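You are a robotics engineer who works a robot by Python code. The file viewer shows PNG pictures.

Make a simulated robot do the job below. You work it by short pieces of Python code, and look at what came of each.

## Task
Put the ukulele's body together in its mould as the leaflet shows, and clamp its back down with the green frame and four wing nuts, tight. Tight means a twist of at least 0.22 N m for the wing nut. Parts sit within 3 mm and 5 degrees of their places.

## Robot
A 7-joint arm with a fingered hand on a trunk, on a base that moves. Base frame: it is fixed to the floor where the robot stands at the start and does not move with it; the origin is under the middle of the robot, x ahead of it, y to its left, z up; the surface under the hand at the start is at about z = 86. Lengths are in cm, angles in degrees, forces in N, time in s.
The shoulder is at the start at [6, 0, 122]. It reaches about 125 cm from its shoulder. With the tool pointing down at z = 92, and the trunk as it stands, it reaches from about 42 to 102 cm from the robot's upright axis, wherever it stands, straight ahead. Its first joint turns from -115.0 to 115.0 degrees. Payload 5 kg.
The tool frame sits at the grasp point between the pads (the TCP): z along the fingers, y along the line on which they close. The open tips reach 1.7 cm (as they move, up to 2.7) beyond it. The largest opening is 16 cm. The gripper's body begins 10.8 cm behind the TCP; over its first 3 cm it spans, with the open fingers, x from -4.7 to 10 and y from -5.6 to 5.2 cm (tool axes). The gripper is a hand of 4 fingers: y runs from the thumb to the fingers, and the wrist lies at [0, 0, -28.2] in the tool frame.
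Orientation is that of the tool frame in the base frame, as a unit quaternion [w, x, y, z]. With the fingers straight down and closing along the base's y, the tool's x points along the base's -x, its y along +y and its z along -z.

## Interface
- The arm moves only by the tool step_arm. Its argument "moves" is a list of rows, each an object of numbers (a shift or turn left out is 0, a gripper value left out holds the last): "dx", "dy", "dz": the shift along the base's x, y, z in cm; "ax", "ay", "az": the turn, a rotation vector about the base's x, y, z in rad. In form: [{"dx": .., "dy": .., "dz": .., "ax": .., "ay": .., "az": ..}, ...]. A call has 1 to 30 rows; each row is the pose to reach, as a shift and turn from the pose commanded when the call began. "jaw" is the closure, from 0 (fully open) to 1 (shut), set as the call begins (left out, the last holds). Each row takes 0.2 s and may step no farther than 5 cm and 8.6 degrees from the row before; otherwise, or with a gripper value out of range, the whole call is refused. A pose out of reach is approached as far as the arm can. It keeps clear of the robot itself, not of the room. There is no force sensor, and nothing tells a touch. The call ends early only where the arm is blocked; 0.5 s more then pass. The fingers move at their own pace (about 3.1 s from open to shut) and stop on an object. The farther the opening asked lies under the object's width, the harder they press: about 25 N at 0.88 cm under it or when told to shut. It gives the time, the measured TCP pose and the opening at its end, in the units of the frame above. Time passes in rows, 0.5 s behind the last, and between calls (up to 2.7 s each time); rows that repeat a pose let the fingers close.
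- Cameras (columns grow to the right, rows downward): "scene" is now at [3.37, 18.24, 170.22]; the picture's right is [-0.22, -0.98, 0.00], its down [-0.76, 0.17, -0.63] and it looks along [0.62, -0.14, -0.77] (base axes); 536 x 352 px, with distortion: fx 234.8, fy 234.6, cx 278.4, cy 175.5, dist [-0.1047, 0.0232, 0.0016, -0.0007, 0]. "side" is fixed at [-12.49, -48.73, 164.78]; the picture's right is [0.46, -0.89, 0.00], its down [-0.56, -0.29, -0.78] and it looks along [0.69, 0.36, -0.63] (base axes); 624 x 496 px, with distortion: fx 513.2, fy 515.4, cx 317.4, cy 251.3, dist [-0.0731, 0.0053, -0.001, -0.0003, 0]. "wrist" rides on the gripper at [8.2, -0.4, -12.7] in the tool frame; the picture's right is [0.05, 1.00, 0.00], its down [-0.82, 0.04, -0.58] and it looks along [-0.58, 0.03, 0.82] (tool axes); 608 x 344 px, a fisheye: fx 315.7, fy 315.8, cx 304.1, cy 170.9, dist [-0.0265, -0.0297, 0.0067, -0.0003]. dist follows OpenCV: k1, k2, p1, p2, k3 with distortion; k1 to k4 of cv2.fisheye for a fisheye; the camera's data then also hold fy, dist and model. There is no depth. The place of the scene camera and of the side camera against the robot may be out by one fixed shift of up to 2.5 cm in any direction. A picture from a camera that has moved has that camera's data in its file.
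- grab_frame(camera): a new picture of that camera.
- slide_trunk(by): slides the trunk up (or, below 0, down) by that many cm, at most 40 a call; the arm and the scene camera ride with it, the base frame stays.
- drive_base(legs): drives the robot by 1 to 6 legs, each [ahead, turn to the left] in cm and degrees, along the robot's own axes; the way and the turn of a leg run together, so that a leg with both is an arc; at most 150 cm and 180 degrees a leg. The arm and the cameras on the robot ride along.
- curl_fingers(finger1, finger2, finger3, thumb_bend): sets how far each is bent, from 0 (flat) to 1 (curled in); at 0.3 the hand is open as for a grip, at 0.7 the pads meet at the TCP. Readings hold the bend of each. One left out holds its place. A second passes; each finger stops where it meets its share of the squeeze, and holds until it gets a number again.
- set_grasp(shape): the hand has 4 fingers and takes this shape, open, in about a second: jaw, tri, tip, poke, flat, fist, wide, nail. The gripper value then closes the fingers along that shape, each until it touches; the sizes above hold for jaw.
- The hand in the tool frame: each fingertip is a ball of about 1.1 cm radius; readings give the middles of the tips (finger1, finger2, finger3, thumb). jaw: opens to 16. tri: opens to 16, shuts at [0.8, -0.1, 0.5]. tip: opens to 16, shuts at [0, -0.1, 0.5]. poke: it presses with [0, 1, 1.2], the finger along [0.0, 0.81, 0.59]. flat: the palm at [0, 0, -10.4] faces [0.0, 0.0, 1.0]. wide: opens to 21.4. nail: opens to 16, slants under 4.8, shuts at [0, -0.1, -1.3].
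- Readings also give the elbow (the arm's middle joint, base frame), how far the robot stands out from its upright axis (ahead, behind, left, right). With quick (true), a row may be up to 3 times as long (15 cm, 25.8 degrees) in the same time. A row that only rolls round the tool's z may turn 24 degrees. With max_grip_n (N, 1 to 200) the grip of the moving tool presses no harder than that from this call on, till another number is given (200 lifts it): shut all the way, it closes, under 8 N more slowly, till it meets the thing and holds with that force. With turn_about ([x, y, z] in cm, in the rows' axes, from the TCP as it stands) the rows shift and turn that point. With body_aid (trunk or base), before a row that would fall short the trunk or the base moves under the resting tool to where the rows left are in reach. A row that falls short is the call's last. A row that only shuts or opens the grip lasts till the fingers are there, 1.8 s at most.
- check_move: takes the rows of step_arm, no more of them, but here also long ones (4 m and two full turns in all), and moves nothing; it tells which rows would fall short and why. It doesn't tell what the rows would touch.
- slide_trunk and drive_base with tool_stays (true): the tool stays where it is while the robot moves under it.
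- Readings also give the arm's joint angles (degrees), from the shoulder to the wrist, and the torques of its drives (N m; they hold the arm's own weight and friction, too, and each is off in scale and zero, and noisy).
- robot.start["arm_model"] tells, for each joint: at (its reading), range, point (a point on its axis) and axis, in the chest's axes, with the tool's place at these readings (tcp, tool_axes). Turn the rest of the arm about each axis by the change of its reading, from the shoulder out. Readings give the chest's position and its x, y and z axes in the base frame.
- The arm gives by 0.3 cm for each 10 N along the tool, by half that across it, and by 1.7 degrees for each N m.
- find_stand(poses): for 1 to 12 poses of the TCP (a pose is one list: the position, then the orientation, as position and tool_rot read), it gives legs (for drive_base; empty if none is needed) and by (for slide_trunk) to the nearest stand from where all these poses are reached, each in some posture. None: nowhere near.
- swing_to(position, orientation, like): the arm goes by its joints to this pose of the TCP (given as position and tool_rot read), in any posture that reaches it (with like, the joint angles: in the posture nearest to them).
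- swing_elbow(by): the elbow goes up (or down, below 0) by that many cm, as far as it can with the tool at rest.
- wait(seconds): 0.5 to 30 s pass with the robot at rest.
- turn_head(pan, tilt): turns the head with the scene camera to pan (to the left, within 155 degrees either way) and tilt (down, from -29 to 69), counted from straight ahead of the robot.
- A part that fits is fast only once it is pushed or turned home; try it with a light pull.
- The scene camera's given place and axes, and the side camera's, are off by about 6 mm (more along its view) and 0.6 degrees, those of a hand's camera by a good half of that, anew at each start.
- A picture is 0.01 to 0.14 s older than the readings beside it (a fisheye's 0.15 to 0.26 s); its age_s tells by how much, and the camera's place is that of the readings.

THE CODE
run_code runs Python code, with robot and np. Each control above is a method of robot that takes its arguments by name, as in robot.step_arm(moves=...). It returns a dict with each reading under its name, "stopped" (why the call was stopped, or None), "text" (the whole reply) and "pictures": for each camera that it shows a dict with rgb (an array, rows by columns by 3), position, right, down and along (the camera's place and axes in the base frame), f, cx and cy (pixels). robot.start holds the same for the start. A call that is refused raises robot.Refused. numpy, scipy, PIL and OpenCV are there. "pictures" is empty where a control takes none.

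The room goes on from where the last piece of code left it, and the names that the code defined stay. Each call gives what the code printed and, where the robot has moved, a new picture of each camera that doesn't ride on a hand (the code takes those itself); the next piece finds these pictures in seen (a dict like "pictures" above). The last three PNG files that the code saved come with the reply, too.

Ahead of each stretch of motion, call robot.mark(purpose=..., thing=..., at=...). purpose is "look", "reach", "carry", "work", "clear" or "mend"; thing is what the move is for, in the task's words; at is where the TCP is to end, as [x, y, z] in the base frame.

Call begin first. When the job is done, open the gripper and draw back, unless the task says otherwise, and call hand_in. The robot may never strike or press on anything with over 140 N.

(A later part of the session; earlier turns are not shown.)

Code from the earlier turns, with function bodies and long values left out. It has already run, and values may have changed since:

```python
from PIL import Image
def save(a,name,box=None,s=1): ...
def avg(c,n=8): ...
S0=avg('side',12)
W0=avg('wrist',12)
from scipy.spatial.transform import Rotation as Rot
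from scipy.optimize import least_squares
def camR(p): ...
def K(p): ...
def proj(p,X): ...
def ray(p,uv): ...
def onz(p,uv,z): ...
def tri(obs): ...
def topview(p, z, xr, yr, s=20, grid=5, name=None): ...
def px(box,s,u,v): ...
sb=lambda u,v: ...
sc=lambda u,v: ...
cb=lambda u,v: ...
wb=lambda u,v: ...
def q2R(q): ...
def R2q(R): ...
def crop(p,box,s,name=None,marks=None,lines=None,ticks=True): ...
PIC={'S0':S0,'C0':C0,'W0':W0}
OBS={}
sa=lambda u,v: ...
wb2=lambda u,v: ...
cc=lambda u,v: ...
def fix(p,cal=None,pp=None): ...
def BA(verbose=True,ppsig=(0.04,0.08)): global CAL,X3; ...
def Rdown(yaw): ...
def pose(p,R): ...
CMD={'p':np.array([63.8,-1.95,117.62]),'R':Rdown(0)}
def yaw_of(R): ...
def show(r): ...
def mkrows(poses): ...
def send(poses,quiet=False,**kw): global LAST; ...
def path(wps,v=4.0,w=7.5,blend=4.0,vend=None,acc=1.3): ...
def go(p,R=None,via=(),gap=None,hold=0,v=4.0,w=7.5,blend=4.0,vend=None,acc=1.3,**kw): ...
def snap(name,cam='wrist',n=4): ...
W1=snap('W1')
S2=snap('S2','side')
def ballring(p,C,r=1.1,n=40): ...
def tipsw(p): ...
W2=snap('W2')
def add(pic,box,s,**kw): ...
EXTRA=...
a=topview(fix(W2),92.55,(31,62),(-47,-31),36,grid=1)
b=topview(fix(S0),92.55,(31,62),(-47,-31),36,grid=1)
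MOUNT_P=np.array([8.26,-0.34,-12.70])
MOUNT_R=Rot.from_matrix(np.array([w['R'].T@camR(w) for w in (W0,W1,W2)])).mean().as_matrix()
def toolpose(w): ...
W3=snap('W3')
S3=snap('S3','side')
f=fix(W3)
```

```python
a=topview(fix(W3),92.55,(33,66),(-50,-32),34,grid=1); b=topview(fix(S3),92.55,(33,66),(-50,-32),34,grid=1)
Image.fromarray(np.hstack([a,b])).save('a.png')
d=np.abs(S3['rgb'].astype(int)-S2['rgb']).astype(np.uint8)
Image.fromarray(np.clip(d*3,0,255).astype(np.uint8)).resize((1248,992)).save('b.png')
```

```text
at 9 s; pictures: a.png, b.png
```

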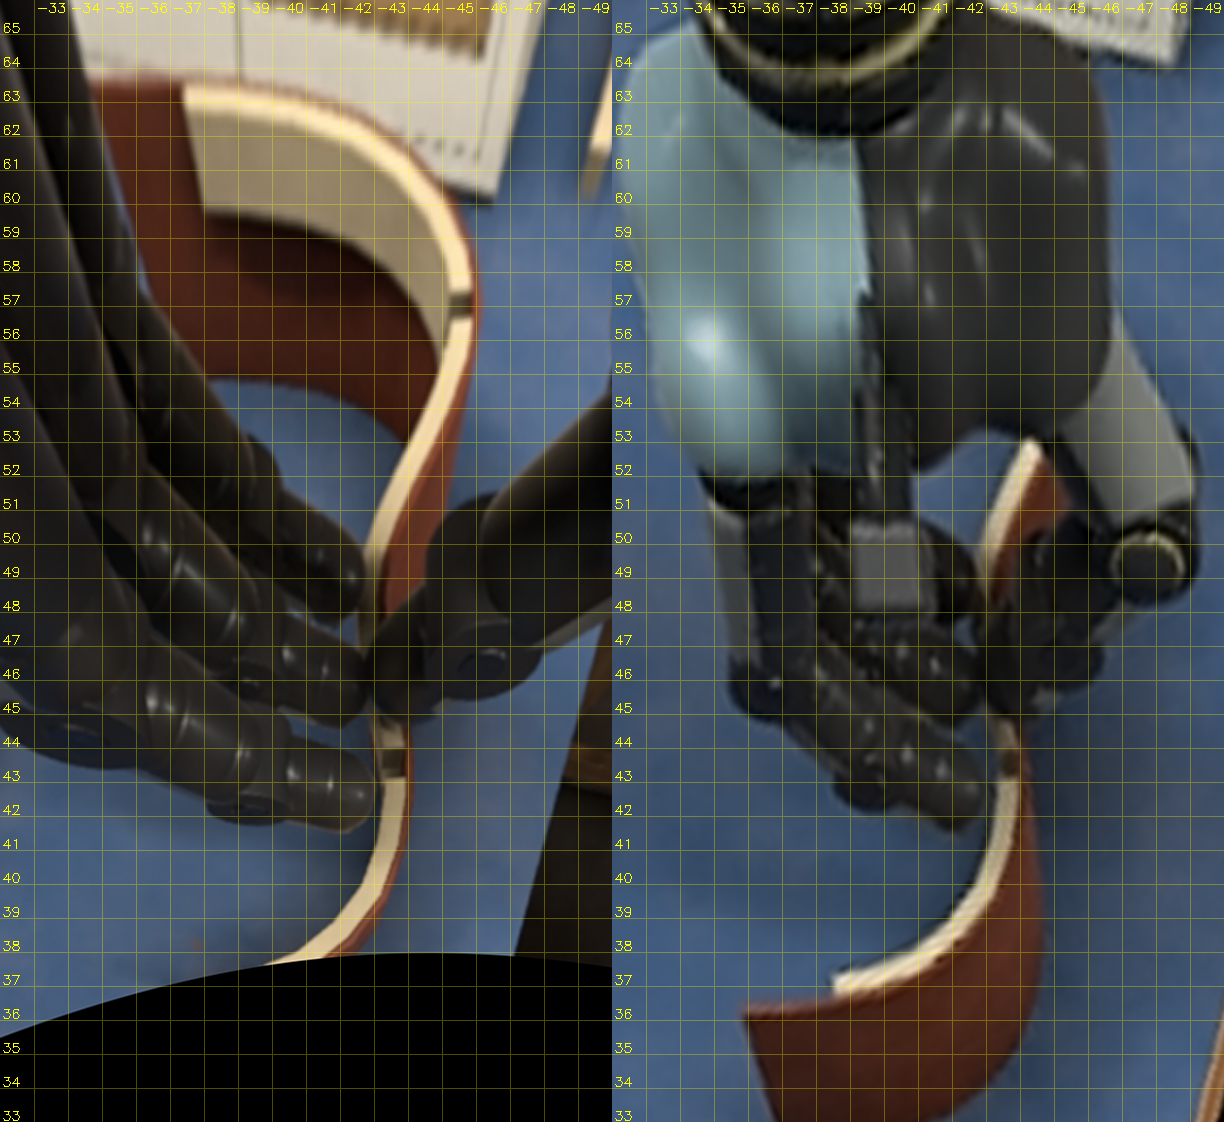

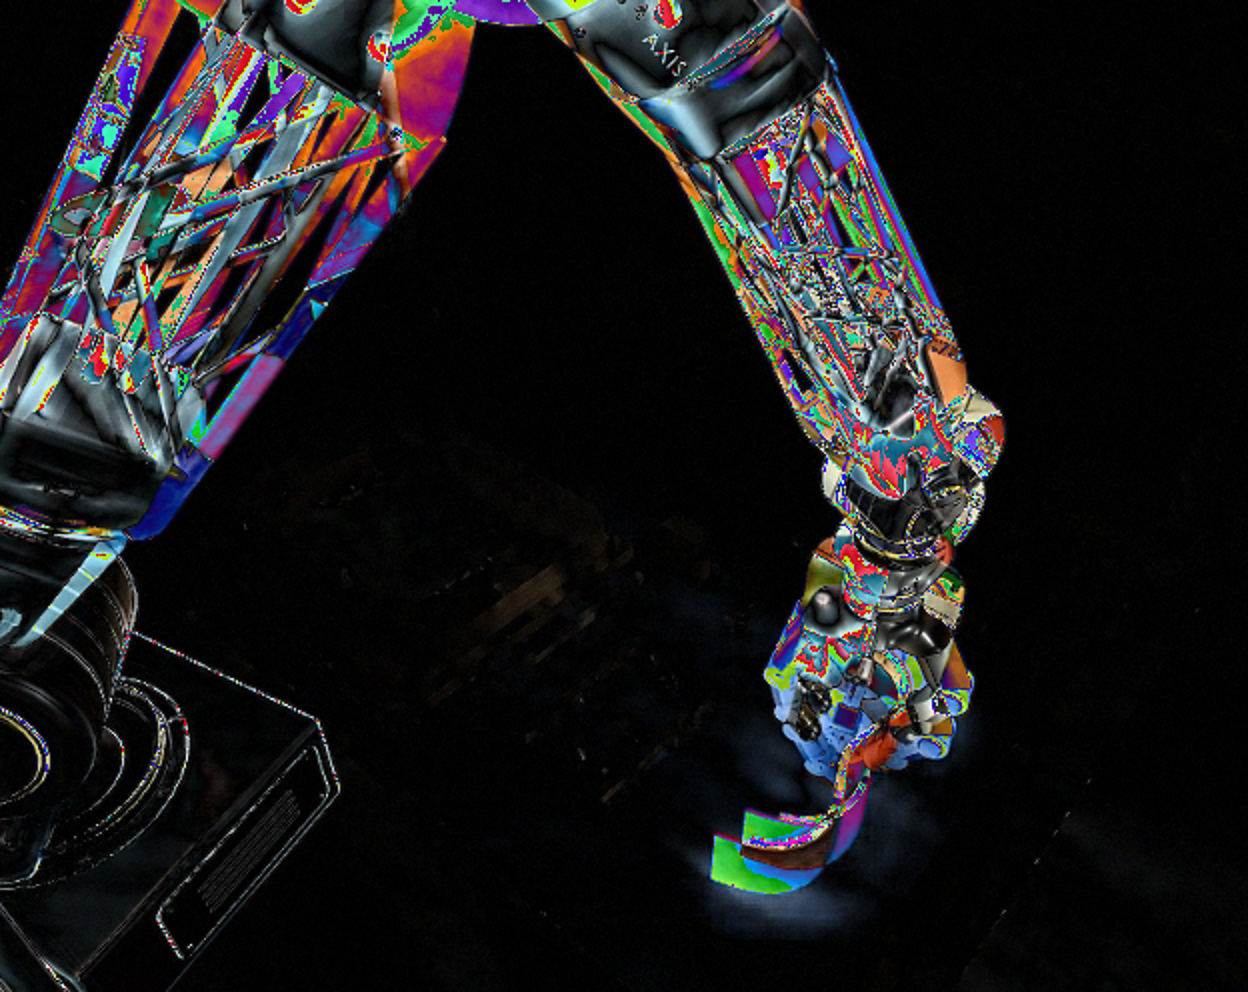

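```python
robot.mark(purpose='mend',thing='right-hand side of the body',at=[48.45,-42.95,92.05])
go([45.4,-41.7,95.0],Rdown(0.3),v=2)
go([48.45,-42.95,94.8],Rdown(0.3),gap=3.8,v=2,hold=2)
W4=snap('W4'); S4=snap('S4','side')
a=topview(fix(W4),92.55,(33,66),(-50,-32),34,grid=1); b=topview(fix(S4),92.55,(33,66),(-50,-32),34,grid=1)
Image.fromarray(np.hstack([a,b])).save('a.png')
print(toolpose(W4)[0],yaw_of(toolpose(W4)[1]))
```

```text
t 10.3 pos [ 45.45 -41.78  94.77] err [ 0.05 -0.08 -0.23] roterr [0.23 0.   0.27] gap 0.43 stopped None
   q [53.5, 33.8, 8.3, 117.2, -9.1, 29.6, -129.2] tau [0.23, -40.89, 2.14, -10.71, 0.03, 0.11, -0.15]
   tips [[3.06, 0.3, 0.46], [-0.01, 0.51, 0.61], [-2.96, 0.3, 0.32], [-0.04, -1.78, 0.17]] bend [0.73, 0.72, 0.73, 0.66]
t 11.6 pos [ 48.43 -42.93  94.86] err [-0.02  0.02  0.06] roterr [0.34 0.12 0.27] gap 3.86 stopped None
   q [52.2, 36.0, 8.5, 112.8, -9.2, 31.9, -128.0] tau [1.03, -44.76, 2.03, -10.19, 0.0, -0.05, -0.03]
   tips [[3.02, 2.98, 0.65], [-0.01, 2.96, 0.58], [-2.96, 2.93, 0.59], [0.0, -3.2, 0.36]] bend [0.61, 0.61, 0.61, 0.61]
[ 48.55 -42.97  94.79] 0.487341058298681
at 12 s; pictures: scene, side, a.png
```

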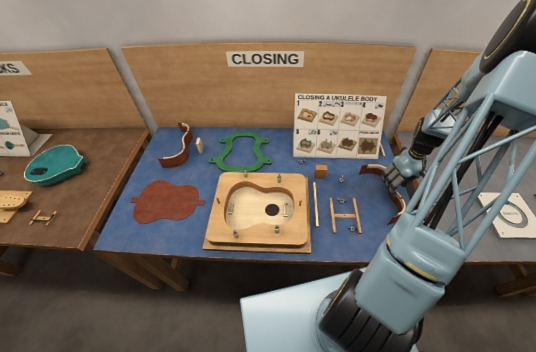

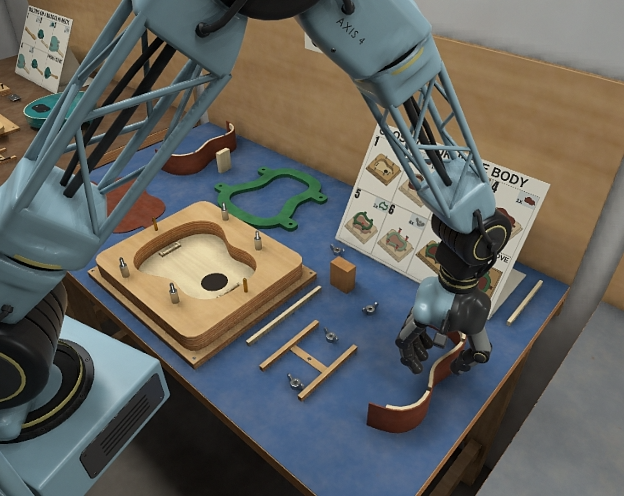

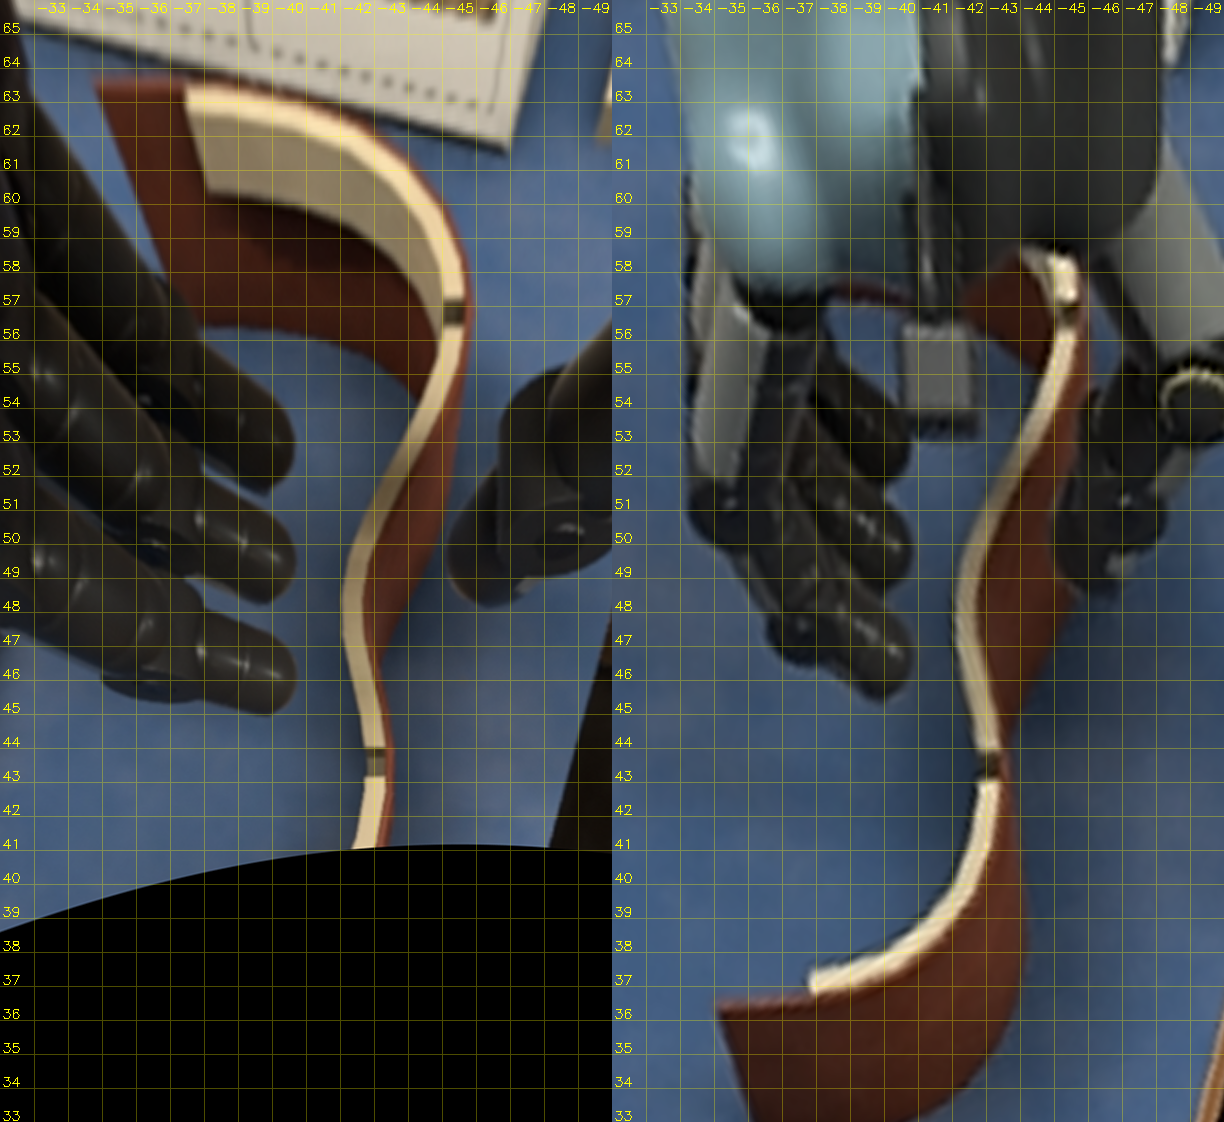

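```python
r=go([48.15,-42.45,92.0],Rdown(-1.7),v=1.5,vend=0.5)
if abs(r['position'][2]-CMD['p'][2])<0.3:
    r=send([(CMD['p'],CMD['R'])]*2,jaw=1.0,max_grip_n=20)
W5=snap('W5'); S5=snap('S5','side')
f=fix(W5)
crop(f,(130,0,470,344),3.4,'a.png',lines=[(ballring(f,c),(255,0,255)) for c in tipsw(W5)])
crop(S5,(330,270,510,460),5,'b.png')
```

```text
t 12.7 pos [ 48.28 -42.26  91.98] err [ 0.13  0.19 -0.02] roterr [ 0.34 -0.01 -0.13] gap 3.88 stopped None
   q [51.2, 38.2, 7.4, 113.6, -9.2, 28.9, -125.6] tau [-0.35, -44.79, 1.94, -8.78, 0.02, -0.12, 0.05]
   tips [[3.02, 2.98, 0.65], [-0.01, 2.96, 0.58], [-2.96, 2.93, 0.59], [0.0, -3.2, 0.36]] bend [0.61, 0.61, 0.61, 0.61]
t 15.0 pos [ 48.26 -42.25  91.97] err [ 0.11  0.2  -0.03] roterr [ 0.35  0.11 -0.13] gap 0.19 stopped None
   q [51.2, 38.3, 7.4, 113.6, -9.2, 28.9, -125.6] tau [0.16, -43.52, 2.12, -9.86, -0.02, -0.04, -0.07]
   tips [[2.96, 0.68, 0.59], [-0.04, 1.43, 0.63], [-3.04, 0.83, 0.4], [0.01, -1.32, 0.35]] bend [0.71, 0.68, 0.71, 0.69]
at 15 s; pictures: scene, side, a.png, b.png
```

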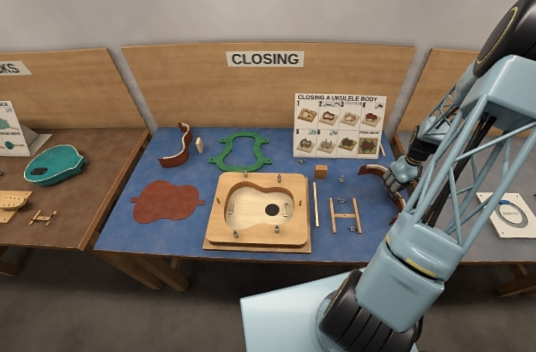

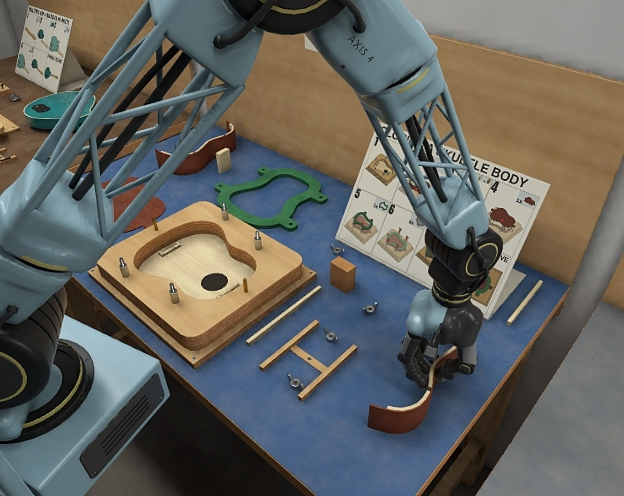

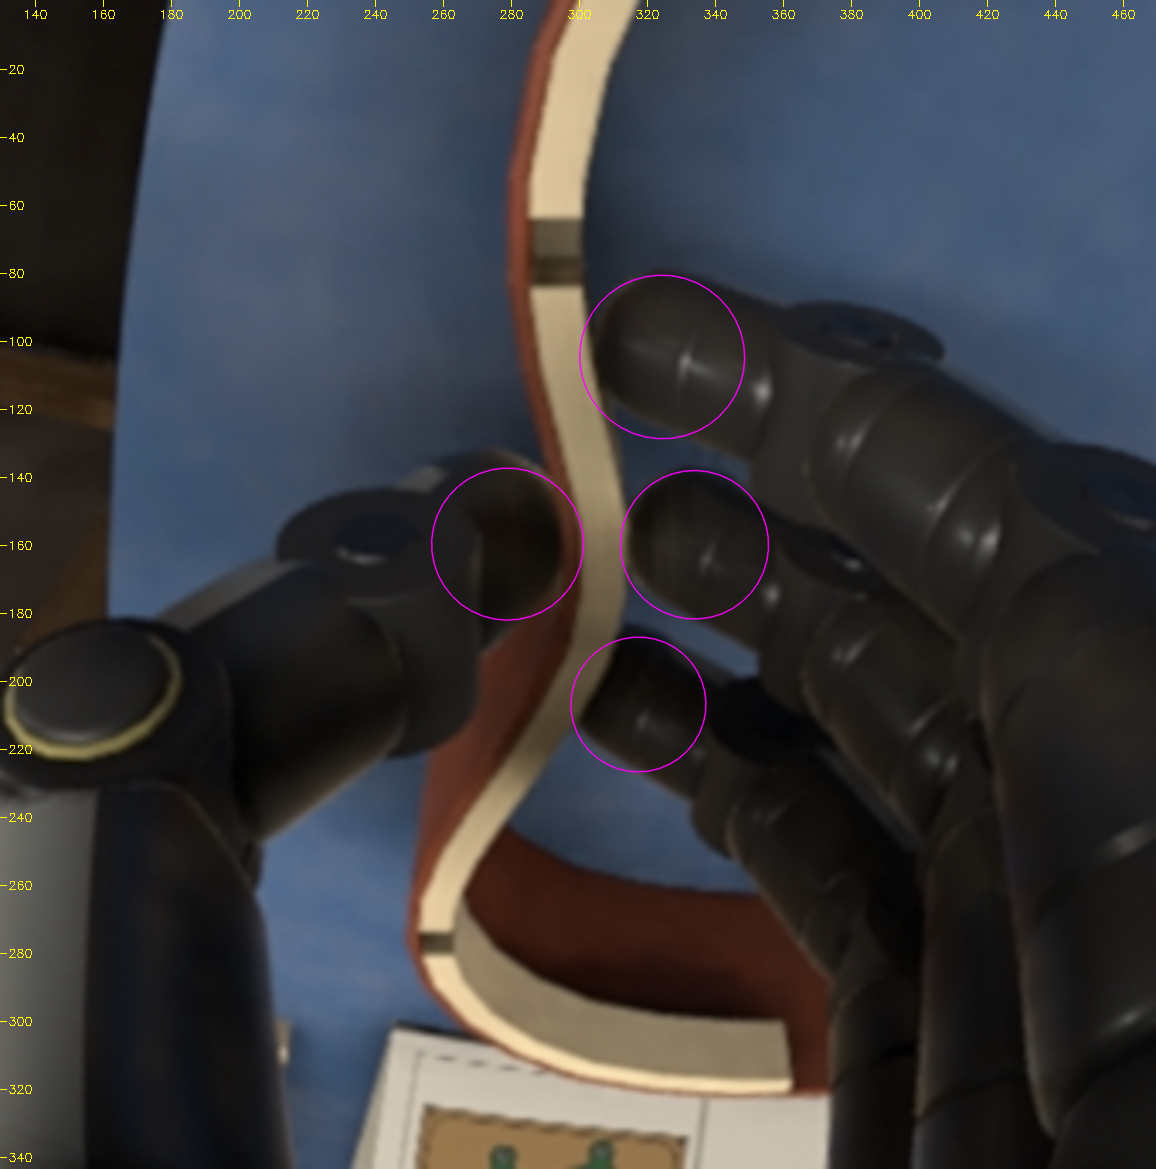

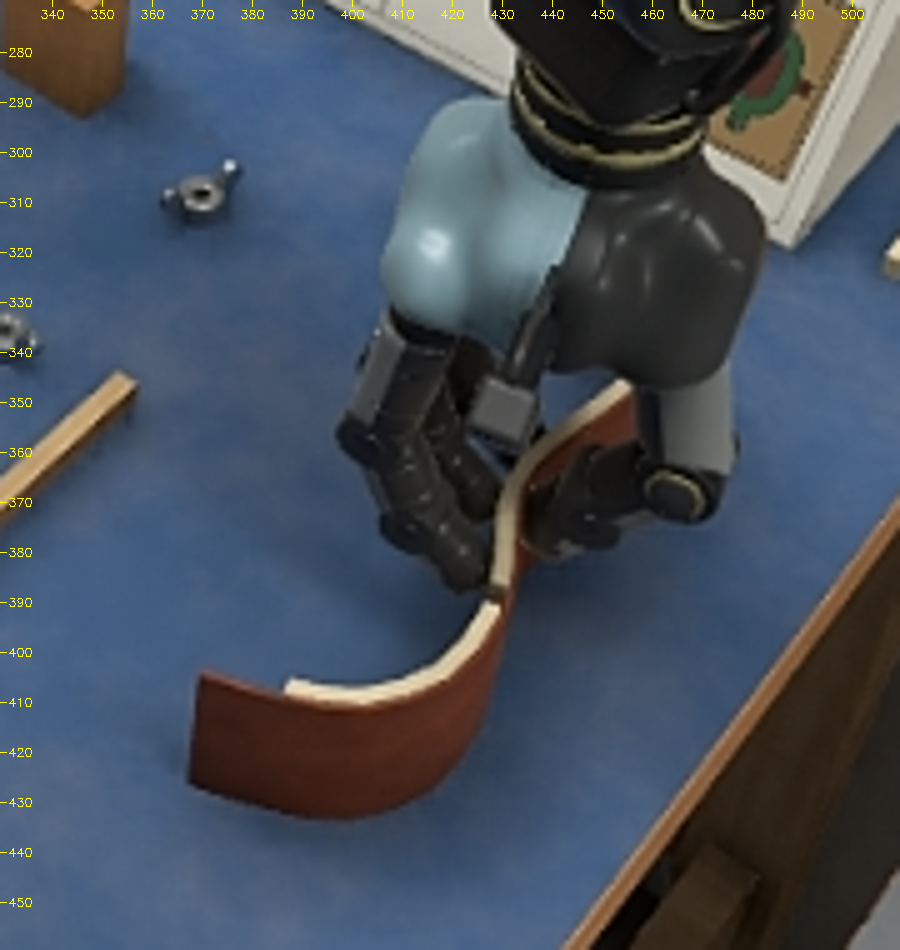

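```python
robot.mark(purpose='carry',thing='right-hand side of the body',at=[61.03,9.85,93.7])
go([59,-3,105],Rdown(60),via=[([48.3,-42.0,100],Rdown(-1.7)),([50,-36,105],Rdown(6))],hold=2,v=4,blend=3.5)
W6=snap('W6'); S6=snap('S6','side')
crop(fix(W6),(0,0,608,344),2.3,'a.png',marks=list(X3.values()))
```

```text
t 18.8 pos [ 59.03  -2.92 105.02] err [0.03 0.08 0.02] roterr [ 0.17 -0.3  -0.25] gap 0.22 stopped None
   q [28.1, 23.0, 29.1, 122.1, -17.3, 38.6, -137.0] tau [0.68, -33.11, 4.6, -11.97, 0.11, -0.15, -0.04]
   tips [[3.01, 0.57, 0.45], [0.0, 1.32, 0.56], [-3.04, 0.83, 0.4], [-0.04, -1.31, 0.24]] bend [0.71, 0.69, 0.71, 0.69]
at 19 s; pictures: scene, side, a.png
```

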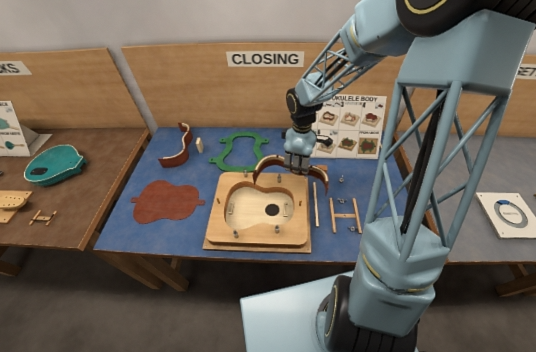

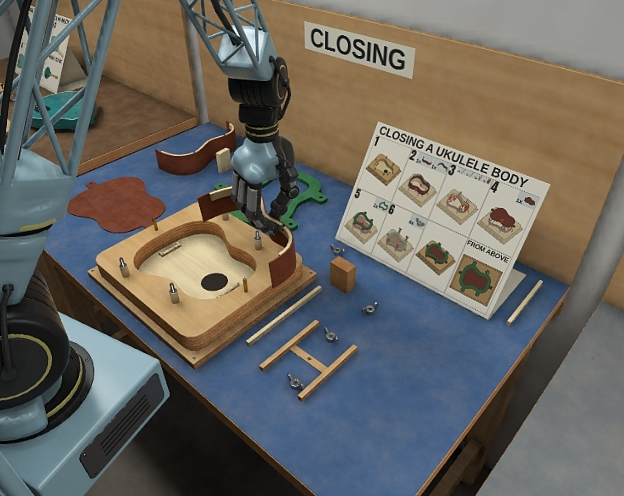

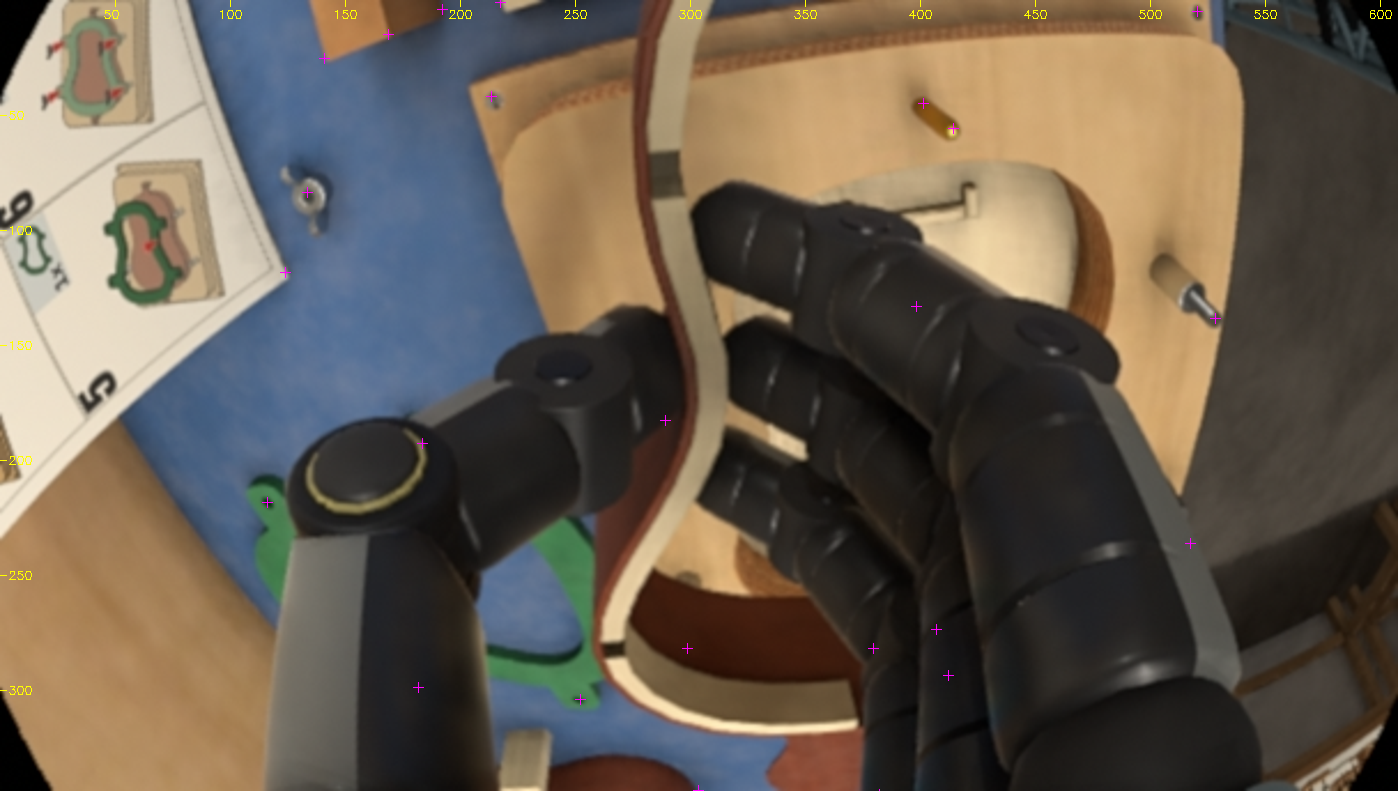

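```python
from scipy.interpolate import splprep, splev, CubicSpline
from scipy.ndimage import map_coordinates, gaussian_filter1d
def lin(p):
    if 'lin' not in p: p['lin']=(p['rgb'].astype(np.float32)/255)**2.2
    return p['lin']
def profiles(p,X,Xn,rng=4,step=.25):
    uv=proj(p,X); 
    t=np.gradient(uv,axis=0); t/=np.linalg.norm(t,axis=1)[:,None]+1e-9
    n=np.stack([-t[:,1],t[:,0]],1); sg=np.sign(np.sum(n*(proj(p,Xn)-uv),1)); n*=sg[:,None]
    s=np.arange(-rng,rng+1e-6,step); pts=uv[:,None]+n[:,None]*s[None,:,None]
    H,Wd=p['rgb'].shape[:2]
    ok=(pts[...,0].min(1)>1)&(pts[...,0].max(1)<Wd-2)&(pts[...,1].min(1)>1)&(pts[...,1].max(1)<H-2)
    pr=np.stack([map_coordinates(p['rgb'][...,c].astype(float),[pts[...,1],pts[...,0]],order=3,mode='nearest') for c in range(3)],-1)
    return uv,n,s,pr,ok
def edges(p,X,Xn,g,rng=4,thr=4,test=None,off=2):
    """X points on a curve, Xn points to its + side; g(rgb) rises across the edge. gives idx, found uv, normal"""
    uv,n,s,pr,ok=profiles(p,X,Xn,rng+off)
    G=g(pr); d=gaussian_filter1d(G,2,axis=1,order=1)/.25
    m=int(off/.25); k=np.argmax(d[:,m:-m],1)+m; i=np.arange(len(k))
    a,b,c=d[i,k-1],d[i,k],d[i,k+1]; den=a-2*b+c; fr=np.where(den<0,.5*(a-c)/np.where(den<0,den,-1),0)
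    ok&=(b>thr)&(k>m)&(k<d.shape[1]-m-1)
    if test is not None: ok&=test(pr[i,k-m],pr[i,k+m])
    sv=s[k]+fr*.25
    return np.where(ok)[0],(uv+n*sv[:,None])[ok],n[ok]
gG=lambda c:c[...,1]
isred=lambda c:(c[...,0]>1.35*c[...,1])&(c[...,0]>1.35*c[...,2])&(c[...,0]>30)
isbeige=lambda c:(c[...,1]>70)&(c[...,0]>c[...,2]*1.1)&(c[...,0]<1.35*c[...,1])
# first guess of lining/wall boundary, in base frame at the start
g=np.array([(60.15,-33.25),(60.2,-36),(59.85,-38.7),(59.05,-41.1),(57.3,-43.1),(55.3,-44.1),(53.5,-44.35),(51.5,-43.85),(49.5,-43.0),(47.5,-42.1),(45.2,-41.7),(43,-42.05),(41,-42.45),(39,-42.45),(37,-41.95),(35.3,-40.8),(34.1,-39.2),(33.5,-37.2),(33.2,-34.4)])
def curve(ctrl,n=240):
    d=np.r_[0,np.cumsum(np.linalg.norm(np.diff(ctrl,axis=0),axis=1))]
    cs=CubicSpline(d,ctrl); t=np.linspace(0,d[-1],n); P=cs(t); T=cs(t,1); T/=np.linalg.norm(T,axis=1)[:,None]
    return P,np.stack([T[:,1],-T[:,0]],1),t   # normal
Pc,Nc,tc=curve(g); print(Nc[120])
z3=lambda P,z:np.c_[P,np.full(len(P),z)]
im=topview(fix(S0),92.55,(31,62),(-47,-31),36,grid=0)
E={}
for k,col in (('W2',(255,0,0)),('S0',(0,255,0)),('W1',(0,0,255))):
    f=fix(PIC[k]); i,uv,n=edges(f,z3(Pc,92.55),z3(Pc+Nc*.1,92.55),gG,rng=3,thr=10,off=1.5)
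    Q=onz(f,uv,92.55); E[k]=(i,np.sum((Q[:,:2]-Pc[i])*Nc[i],1))
    i2,uv,n=edges(f,z3(Pc+Nc*.6,92.55),z3(Pc+Nc*.7,92.55),lambda c:-c[...,0],rng=3,thr=8,off=1.5)
    Q=onz(f,uv,92.55); E[k+'in']=(i2,np.sum((Q[:,:2]-Pc[i2])*Nc[i2],1))
try:
    import matplotlib; matplotlib.use('Agg'); import matplotlib.pyplot as plt
    plt.figure(figsize=(13,6))
    for k,(i,e) in E.items(): plt.plot(tc[i],e,'.',label=k)
    plt.legend(); plt.grid(); plt.savefig('a.png'); plt.close()
except Exception as e:
    print(e)
    for k,(i,e) in E.items(): print(k,[round(float(np.median(e[(i>=a)&(i<a+12)])),2) if ((i>=a)&(i<a+12)).sum()>2 else None for a in range(0,240,12)])
```

```text
[0.4  0.92]
No module named 'matplotlib'
W2 [None, 0.03, 0.01, 0.01, -0.0, -0.05, -0.06, -0.04, -0.1, -0.09, -0.06, 0.04, 0.02, 0.0, 0.01, None, None, None, None, None]
W2in [0.17, 0.7, 0.69, 0.69, 0.67, 0.59, 0.57, 0.59, 0.53, 0.53, 0.56, 0.66, 0.65, 0.61, 0.63, None, None, None, None, None]
S0 [None, 0.16, 0.09, 0.1, 0.08, -0.02, -0.04, -0.09, -0.18, -0.17, -0.15, -0.01, -0.02, -0.1, -0.08, -0.07, -0.06, -0.07, -0.03, -0.28]
S0in [0.22, 0.71, 0.74, 0.73, 0.7, 0.59, 0.55, 0.53, 0.45, 0.44, 0.47, 0.59, 0.63, 0.6, 0.53, 0.55, 0.54, 0.6, 0.61, 0.08]
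W1 [None, 0.11, 0.08, 0.07, 0.03, -0.08, -0.14, -0.17, -0.24, -0.24, -0.21, None, None, None, None, None, None, None, None, None]
W1in [None, 0.76, 0.73, 0.73, 0.68, 0.57, 0.52, 0.43, 0.4, 0.42, 0.44, None, None, None, None, None, None, None, None, None]
at 19 s; pictures: none, as the robot has not moved
```

```python
def dens(k):
    (i,e),(i2,e2)=E[k],E[k+'in']; a=np.full(240,np.nan); b=a.copy(); a[i]=e; b[i2]=e2; c=(a+b)/2-.3; c[:20]=np.nan; c[222:]=np.nan; return c
cw,cs_=dens('W2'),dens('S0')
cs2=cs_+np.nanmean((cw-cs_)[125:180]); c=np.where(np.isnan(cw),cs2,cw); ok=~np.isnan(c)
c=gaussian_filter1d(np.interp(np.arange(240),np.where(ok)[0],c[ok]),2.5,mode='nearest')
Bc=Pc+Nc*c[:,None]
o=(Bc[0]+Bc[-1])/2; ua=(Bc[0]-Bc[-1]); Lh=np.linalg.norm(ua)/2; ua/=2*Lh; va=np.array([ua[1],-ua[0]])
print(o,Lh,np.degrees(np.arctan2(ua[1],ua[0])))
UV=np.c_[(Bc-o)@ua,(Bc-o)@va]
BND,NIN,TS=curve(UV[::4].tolist()+[UV[-1].tolist()] if False else np.vstack([UV[:-2:4],UV[-1:]]),240)
if NIN[120,1]>0: NIN=-NIN
print(np.c_[TS,BND][::8].T)
for n in ('sideR_notchT','sideR_notchN','sideR_lin','sideR_top'): print(n,(X3[n][:2]-o)@ua,(X3[n][:2]-o)@va)
# object frame: X=u (to tail), Y=left of u, Z up; half h=-1 (far half, right side), h=+1 (near half)
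def side3(off,z,h):
    Q=BND+NIN*off; return np.c_[Q[:,0],h*Q[:,1],np.full(len(Q),z)]
def Tf(par):
    R=Rot.from_euler('z',par[3],degrees=True).as_matrix()
    if len(par)>4: R=R@Rot.from_euler('xy',par[4:6],degrees=True).as_matrix()
    return lambda X:np.asarray(X)@R.T+par[:3]
MO=np.array([54.34,13.53,91.83,75.16])
def mould_lines(off=-.3):
    return [(Tf(MO)(side3(off,z,h)),col) for h in(1,-1) for z,col in((0,(255,0,0)),(-4.1,(0,0,255)))]
crop(fix(S0),(120,205,270,310),9,'a.png',lines=mould_lines())
crop(fix(W0),(310,0,540,110),6,'b.png',lines=mould_lines())
crop(fix(W6),(300,20,550,280),4.5,'c.png',lines=mould_lines())
```

```text
[ 46.69 -33.82] 13.419644661393736 2.4253791156195685
[[  0.     1.37   2.73   4.1    5.47   6.84   8.2    9.57  10.94  12.31  13.67  15.04  16.41  17.77  19.14  20.51  21.88  23.24  24.61  25.98  27.34
   28.71  30.08  31.45  32.81  34.18  35.55  36.92  38.28  39.65]
 [ 13.42  13.44  13.35  13.18  12.9   12.49  11.9   11.04   9.98   8.76   7.43   6.07   4.74   3.47   2.25   1.05  -0.2   -1.53  -2.89  -4.23  -5.58
   -6.94  -8.3   -9.61 -10.82 -11.83 -12.6  -13.05 -13.26 -13.36]
 [  0.     1.37   2.73   4.09   5.42   6.73   7.96   9.02   9.89  10.5   10.74  10.68  10.43   9.91   9.29   8.65   8.09   7.78   7.8    8.08   8.33
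    8.4    8.23   7.87   7.24   6.32   5.2    3.91   2.56   1.19]]
sideR_notchT 6.557001597953023 10.492987156911163
sideR_notchN -6.5017896971449645 8.107308544778792
sideR_lin 12.631114058532164 2.688270476364388
sideR_top 13.589940577421268 -0.04741300024402122
at 19 s; pictures: a.png, b.png, c.png
```

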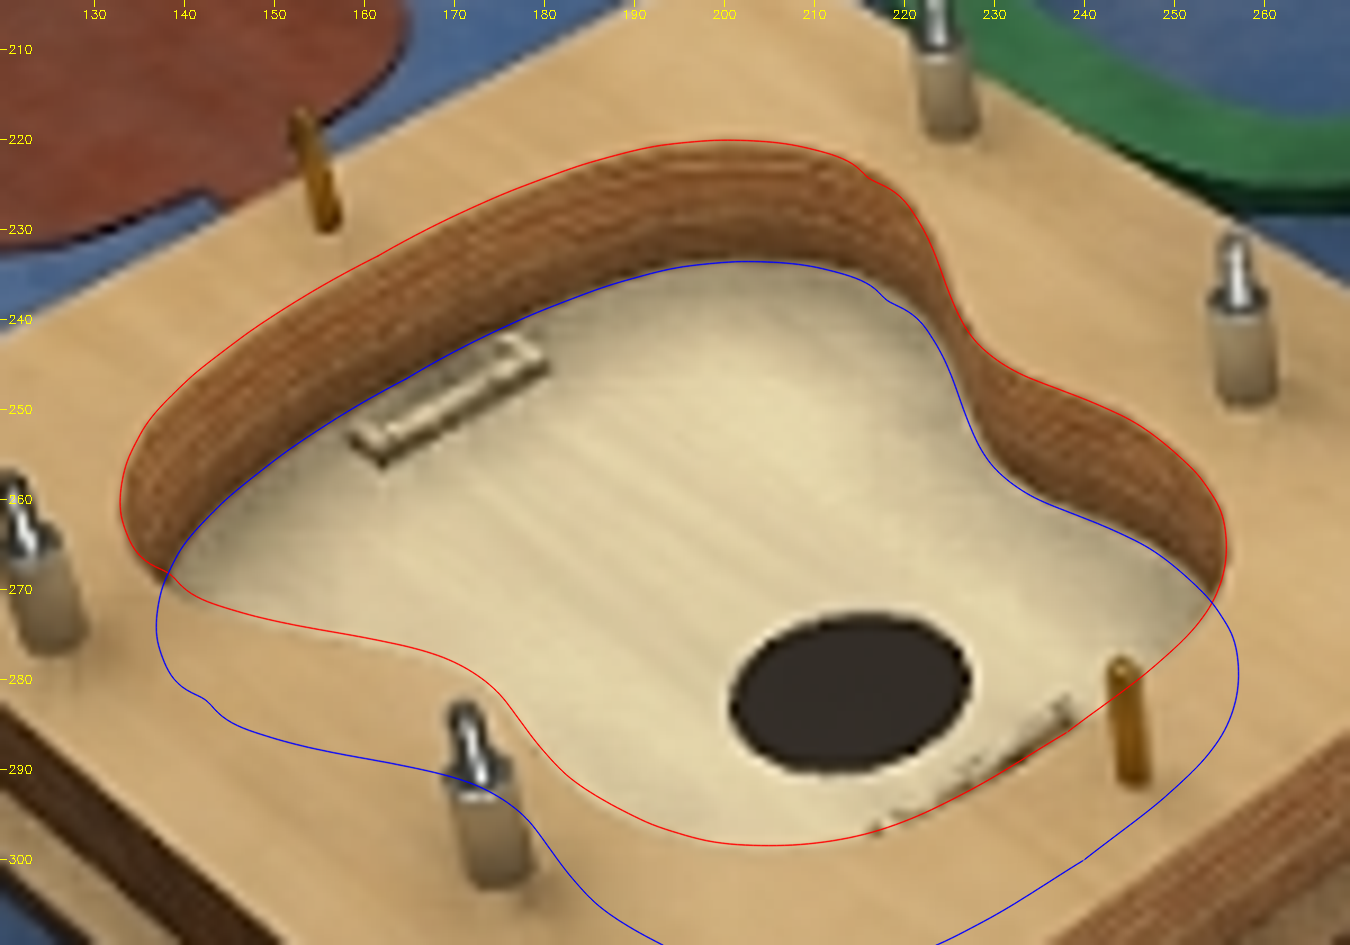

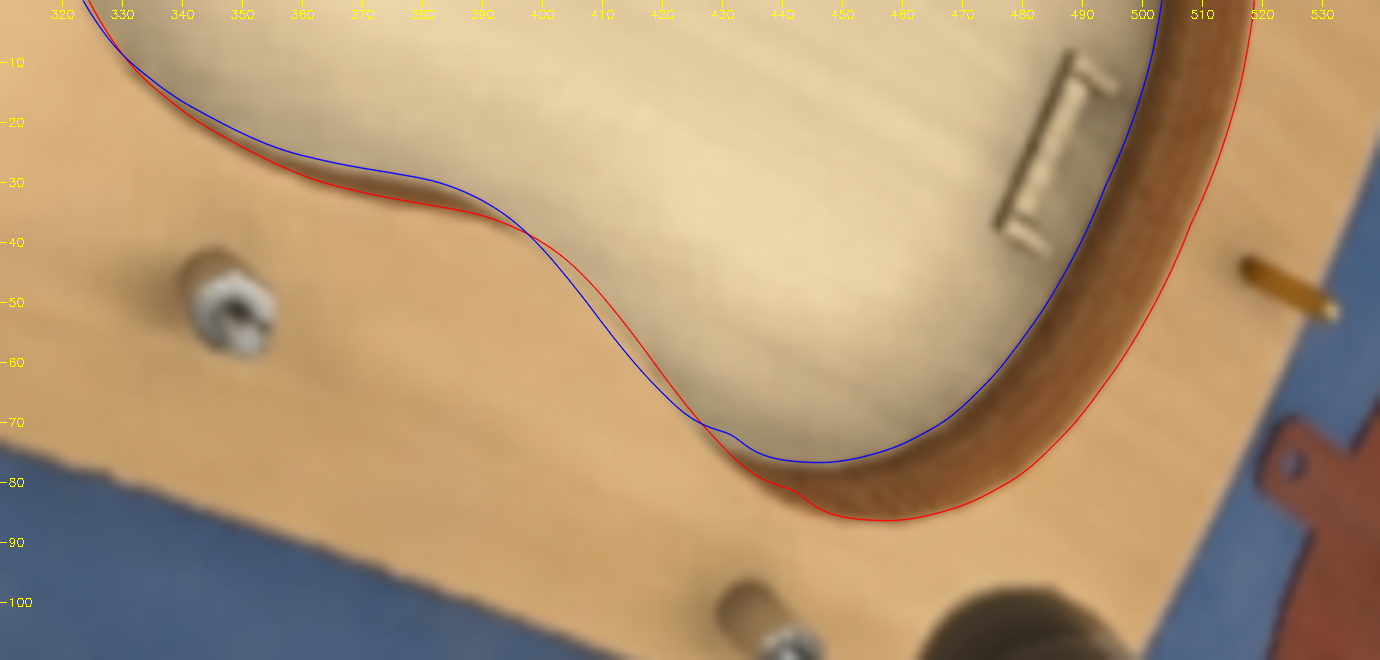

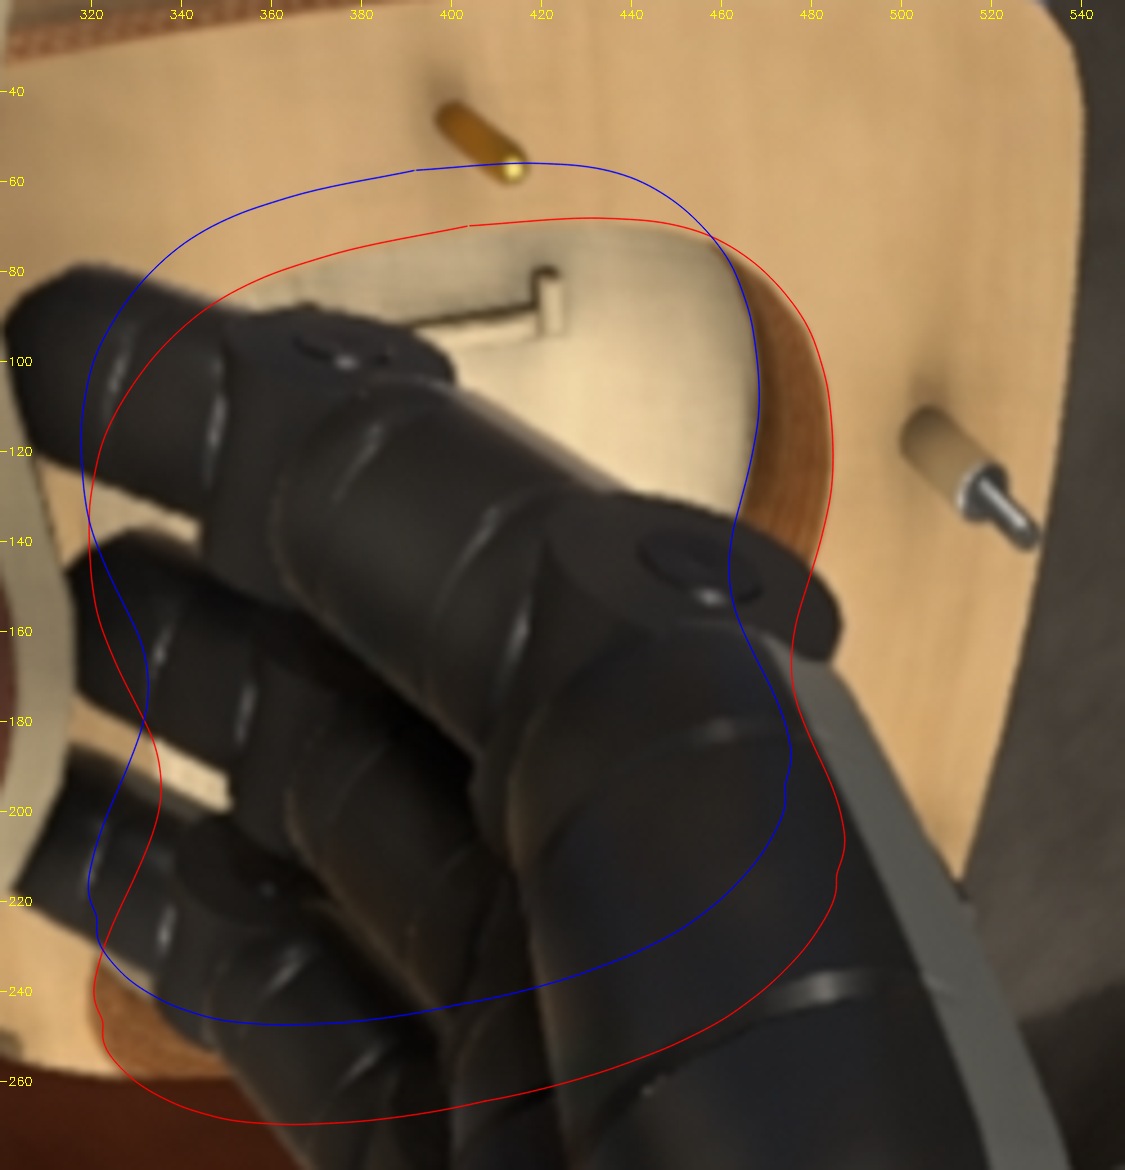

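```python
good=np.ones(240,bool)
for un in (6.55,-6.5): good&=np.abs(BND[:,0]-un)>0.85
tck,_=splprep(BND[good].T,u=TS[good],s=good.sum()*0.012**2,k=3)
BND=np.array(splev(TS,tck)).T; Tn=np.array(splev(TS,tck,der=1)).T; Tn/=np.linalg.norm(Tn,axis=1)[:,None]; NIN=np.c_[Tn[:,1],-Tn[:,0]]
if NIN[120,1]>0: NIN=-NIN
NOTCH=~good
add('W6',(300,20),4.5,pinR=(512,168),pinR_base=(452,118),stud_near_R=(1027,536))
add('W6',(0,0),2.3,screwFR=(494,99),nut0=(308,195),screwNR=(1197,13),frameholeFR=(268,503),leaf_BL=(287,276),nb_t3=(389,35),nb_t4=(326,62))
for k in('nb_t3','nb_t4'): OBS[k].pop('W6')
BA(verbose=False,ppsig=(0.05,0.08))
print({k:X3[k] for k in('pinL','pinR','pinR_base','hole','spot2','stud_near_R')})
def mouldfit(keys,MO0,free_pp=False):
    par=np.r_[MO0,-.3,-4.1]
    for it in range(3):
        M=[]
        for k in keys:
            f=fix(PIC[k]); T=Tf(par[:4])
            for h in(1,-1):
                top=T(side3(par[4],0,h)); bot=T(side3(par[4],par[5],h)); Nw=T(side3(par[4]+1,0,h))-top
                vis=np.sum(Nw*(f['position']-top),1)/np.linalg.norm(f['position']-top,axis=1)
                sep=np.linalg.norm(proj(f,top)-proj(f,bot),axis=1)
                wood=lambda c:(c[...,0]>140)&(c[...,0]>c[...,2]*1.3)
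                i,uv,n=edges(f,top,top-Nw*.1,gG,rng=2.5,thr=5,test=lambda a,b:wood(b)&(a[...,0]>1.25*a[...,1])&(a[...,0]>70))
                m=vis[i]>.12; M.append((f,h,0,i[m],uv[m],n[m]))
                i,uv,n=edges(f,top,top+Nw*.1,lambda c:c[...,2]-.5*c[...,0],rng=2.5,thr=2.5,test=lambda a,b:wood(a)&(b[...,1]>110)&(b[...,0]<1.22*b[...,1]))
                m=vis[i]<-.03; M.append((f,h,0,i[m],uv[m],n[m]))
                i,uv,n=edges(f,bot,bot+Nw*.1,gG,rng=2.5,thr=5,test=lambda a,b:(a[...,0]>1.25*a[...,1])&(a[...,0]>50)&(b[...,1]>80)&(b[...,0]<1.3*b[...,1]))
                m=vis[i]>.12; M.append((f,h,1,i[m],uv[m],n[m]))
        def res(v): return np.concatenate([np.sum((proj(f,Tf(v[:4])(side3(v[4],v[5]*b,h))[i])-uv)*n,1) for f,h,b,i,uv,n in M if len(i)])
        s=least_squares(res,par,loss='soft_l1',f_scale=.4); par=s.x
    print(keys,np.round(par,3).tolist(),'n',len(s.fun),'rms',s.fun.std())
    return par
mp=mouldfit(['S0','W0','W1','W6'],MO); mouldfit(['S0','W0','W1'],MO); mouldfit(['W0','W1','W6'],MO);mouldfit(['S0','C0','W0','W1','W6'],MO)
def sidefit(keys,par,h,verbose=True,prior=None,rngs=(6,4,2.5,2)):
    par=np.array(par,float); par0=par.copy()
    for rng in rngs:
        M=[]
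        for k in keys:
            f=fix(PIC[k]); T=Tf(par); sc_=1 if f['cam']=='wrist' else .6
            top=T(side3(0,0,h)); Nw=T(side3(1,0,h))-top
            vis=np.sum(Nw*(f['position']-top),1)/np.linalg.norm(f['position']-top,axis=1)
            ok=~NOTCH&(BND[:,1]>3.2)
            of=2 if f['cam']=='wrist' else 1.25
            i,uv,n=edges(f,top,top+Nw*.1,gG,rng=max(1.5,rng*sc_),thr=8,off=of,test=lambda a,b:isbeige(b)&(a[...,0]>1.2*a[...,1]))
            m=ok[i]; M.append((k,f,0,0,i[m],uv[m],n[m],1))
            t2=T(side3(.6,0,h))
            i,uv,n=edges(f,t2,t2-Nw*.1,lambda c:c[...,0],rng=max(1.5,rng*sc_),thr=6,off=of,test=lambda a,b:isbeige(b))
            m=ok[i]; M.append((k,f,.6,0,i[m],uv[m],n[m],1))
            for off,sg in((0,1),(-.2,-1)):
                b=T(side3(off,-6.5,h)); dn=T(side3(off,-6.7,h))
                i,uv,n=edges(f,b,dn,gG,rng=max(1.5,rng*sc_),thr=5,test=lambda a,b:isred(a)&(a[...,1]<70)&(b[...,1]>a[...,1]*1.4))
                m=vis[i]*sg>.2; M.append((k,f,off,-6.5,i[m],uv[m],n[m],.6))
        def res(v,split=False):
            L=[w*np.sum((proj(f,Tf(v)(side3(off,z,h))[i])-uv)*n,1) if len(i) else np.zeros(0) for k,f,off,z,i,uv,n,w in M]
            if split: return L
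            if prior is not None: L.append((v-par0)/np.array(prior))
            return np.concatenate(L)
        s=least_squares(res,par,loss='soft_l1',f_scale=.5); par=s.x
    if verbose: print(keys,np.round(par,3).tolist(),[(m[0],len(r),round(float(r.mean()),2),round(float(r.std()),2)) for m,r in zip(M,res(par,True)) if len(r)])
    return par
def side_lines(par,h):
    T=Tf(par); L=[(T(side3(o,z,h)),c) for o,z,c in((0,0,(255,0,0)),(.6,0,(0,255,0)),(-.1,-6.5,(0,255,255)))]
    L+=[(T(np.array([[BND[i,0],0,0],[BND[i,0],0,-6.5]])),(255,0,255)) for i in(0,-1)]
    return L
def par2M(par):
    R=Rot.from_euler('z',par[3],degrees=True).as_matrix()
    if len(par)>4: R=R@Rot.from_euler('xy',par[4:6],degrees=True).as_matrix()
    return np.array(par[:3],float),R
def M2par(p,R):
    e=Rot.from_matrix(R).as_euler('xyz',degrees=True); return np.r_[p,e[2],e[0],e[1]]
def carry(par,wa,wb):
    pa,Ra=toolpose(wa); pb,Rb=toolpose(wb) if isinstance(wb,dict) else wb; p,R=par2M(par)
    return M2par(pb+Rb@Ra.T@(p-pa),Rb@Ra.T@R)
p5=sidefit(['W5','S5'],[50,-34.9,92.55,.5,0,0],-1)
g6=carry(p5,W5,W6); print(g6); g6[3]+=2.5; 
tp,_=toolpose(W6); g6[:3]=tp+Rot.from_euler('z',2.5,degrees=True).apply(g6[:3]-tp)
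p6=sidefit(['W6','S6'],g6,-1,rngs=(8,6,4,2.5,2))
crop(fix(W6),(200,0,420,344),3.4,'a.png',lines=side_lines(p6,-1))
crop(fix(S6),(185,170,315,300),8,'b.png',lines=side_lines(p6,-1))
```

```text
CAL [ 0.73 -1.33 -0.1 ] [-0.13  0.31  0.17  0.02  0.18  0.06] [ 0.12 -0.41 -0.08 -0.21 -0.09  0.38] [ 0.01 -0.27 -0.07 -0.07  0.24  0.06] sd [0.09 0.11 0.13 0.16 0.14 0.1 ]
{'pinL': array([58.42, 29.13, 95.34]), 'pinR': array([50.21, -1.9 , 95.34]), 'pinR_base': array([50.21, -1.91, 91.79]), 'hole': array([53.07,  8.74, 87.69]), 'spot2': array([ 38.94, -35.55,  86.04]), 'stud_near_R': array([41.35,  9.23, 96.53])}
['S0', 'W0', 'W1', 'W6'] [54.383, 13.636, 91.687, 74.583, -0.296, -3.987] n 1488 rms 0.48053195710242064
['S0', 'W0', 'W1'] [54.414, 13.627, 91.649, 74.999, -0.308, -3.977] n 1306 rms 0.44410935314212235
['W0', 'W1', 'W6'] [54.375, 13.671, 91.651, 74.448, -0.292, -3.983] n 854 rms 0.45346251185039926
['S0', 'C0', 'W0', 'W1', 'W6'] [54.385, 13.603, 91.721, 74.659, -0.292, -3.983] n 2154 rms 0.459557928996754
['W5', 'S5'] [50.027, -34.648, 92.172, 0.746, -1.211, -0.877] [('W5', 107, 0.24, 0.47), ('W5', 138, 0.22, 0.52), ('W5', 47, -0.4, 0.34), ('S5', 104, 0.31, 0.65), ('S5', 109, -0.21, 0.59), ('S5', 60, -0.45, 0.16)]
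[ 53.1    2.47 105.05  62.36  -1.63  -1.03]
['W6', 'S6'] [52.722, 2.126, 105.009, 65.04, -4.495, -0.111] [('W6', 117, 0.1, 0.37), ('W6', 129, 0.18, 0.44), ('W6', 41, 0.28, 0.13), ('W6', 3, -0.72, 0.19), ('S6', 48, 0.1, 0.14), ('S6', 135, -0.05, 0.32), ('S6', 76, 0.12, 0.09), ('S6', 40, -0.07, 0.1)]
at 19 s; pictures: a.png, b.png
```

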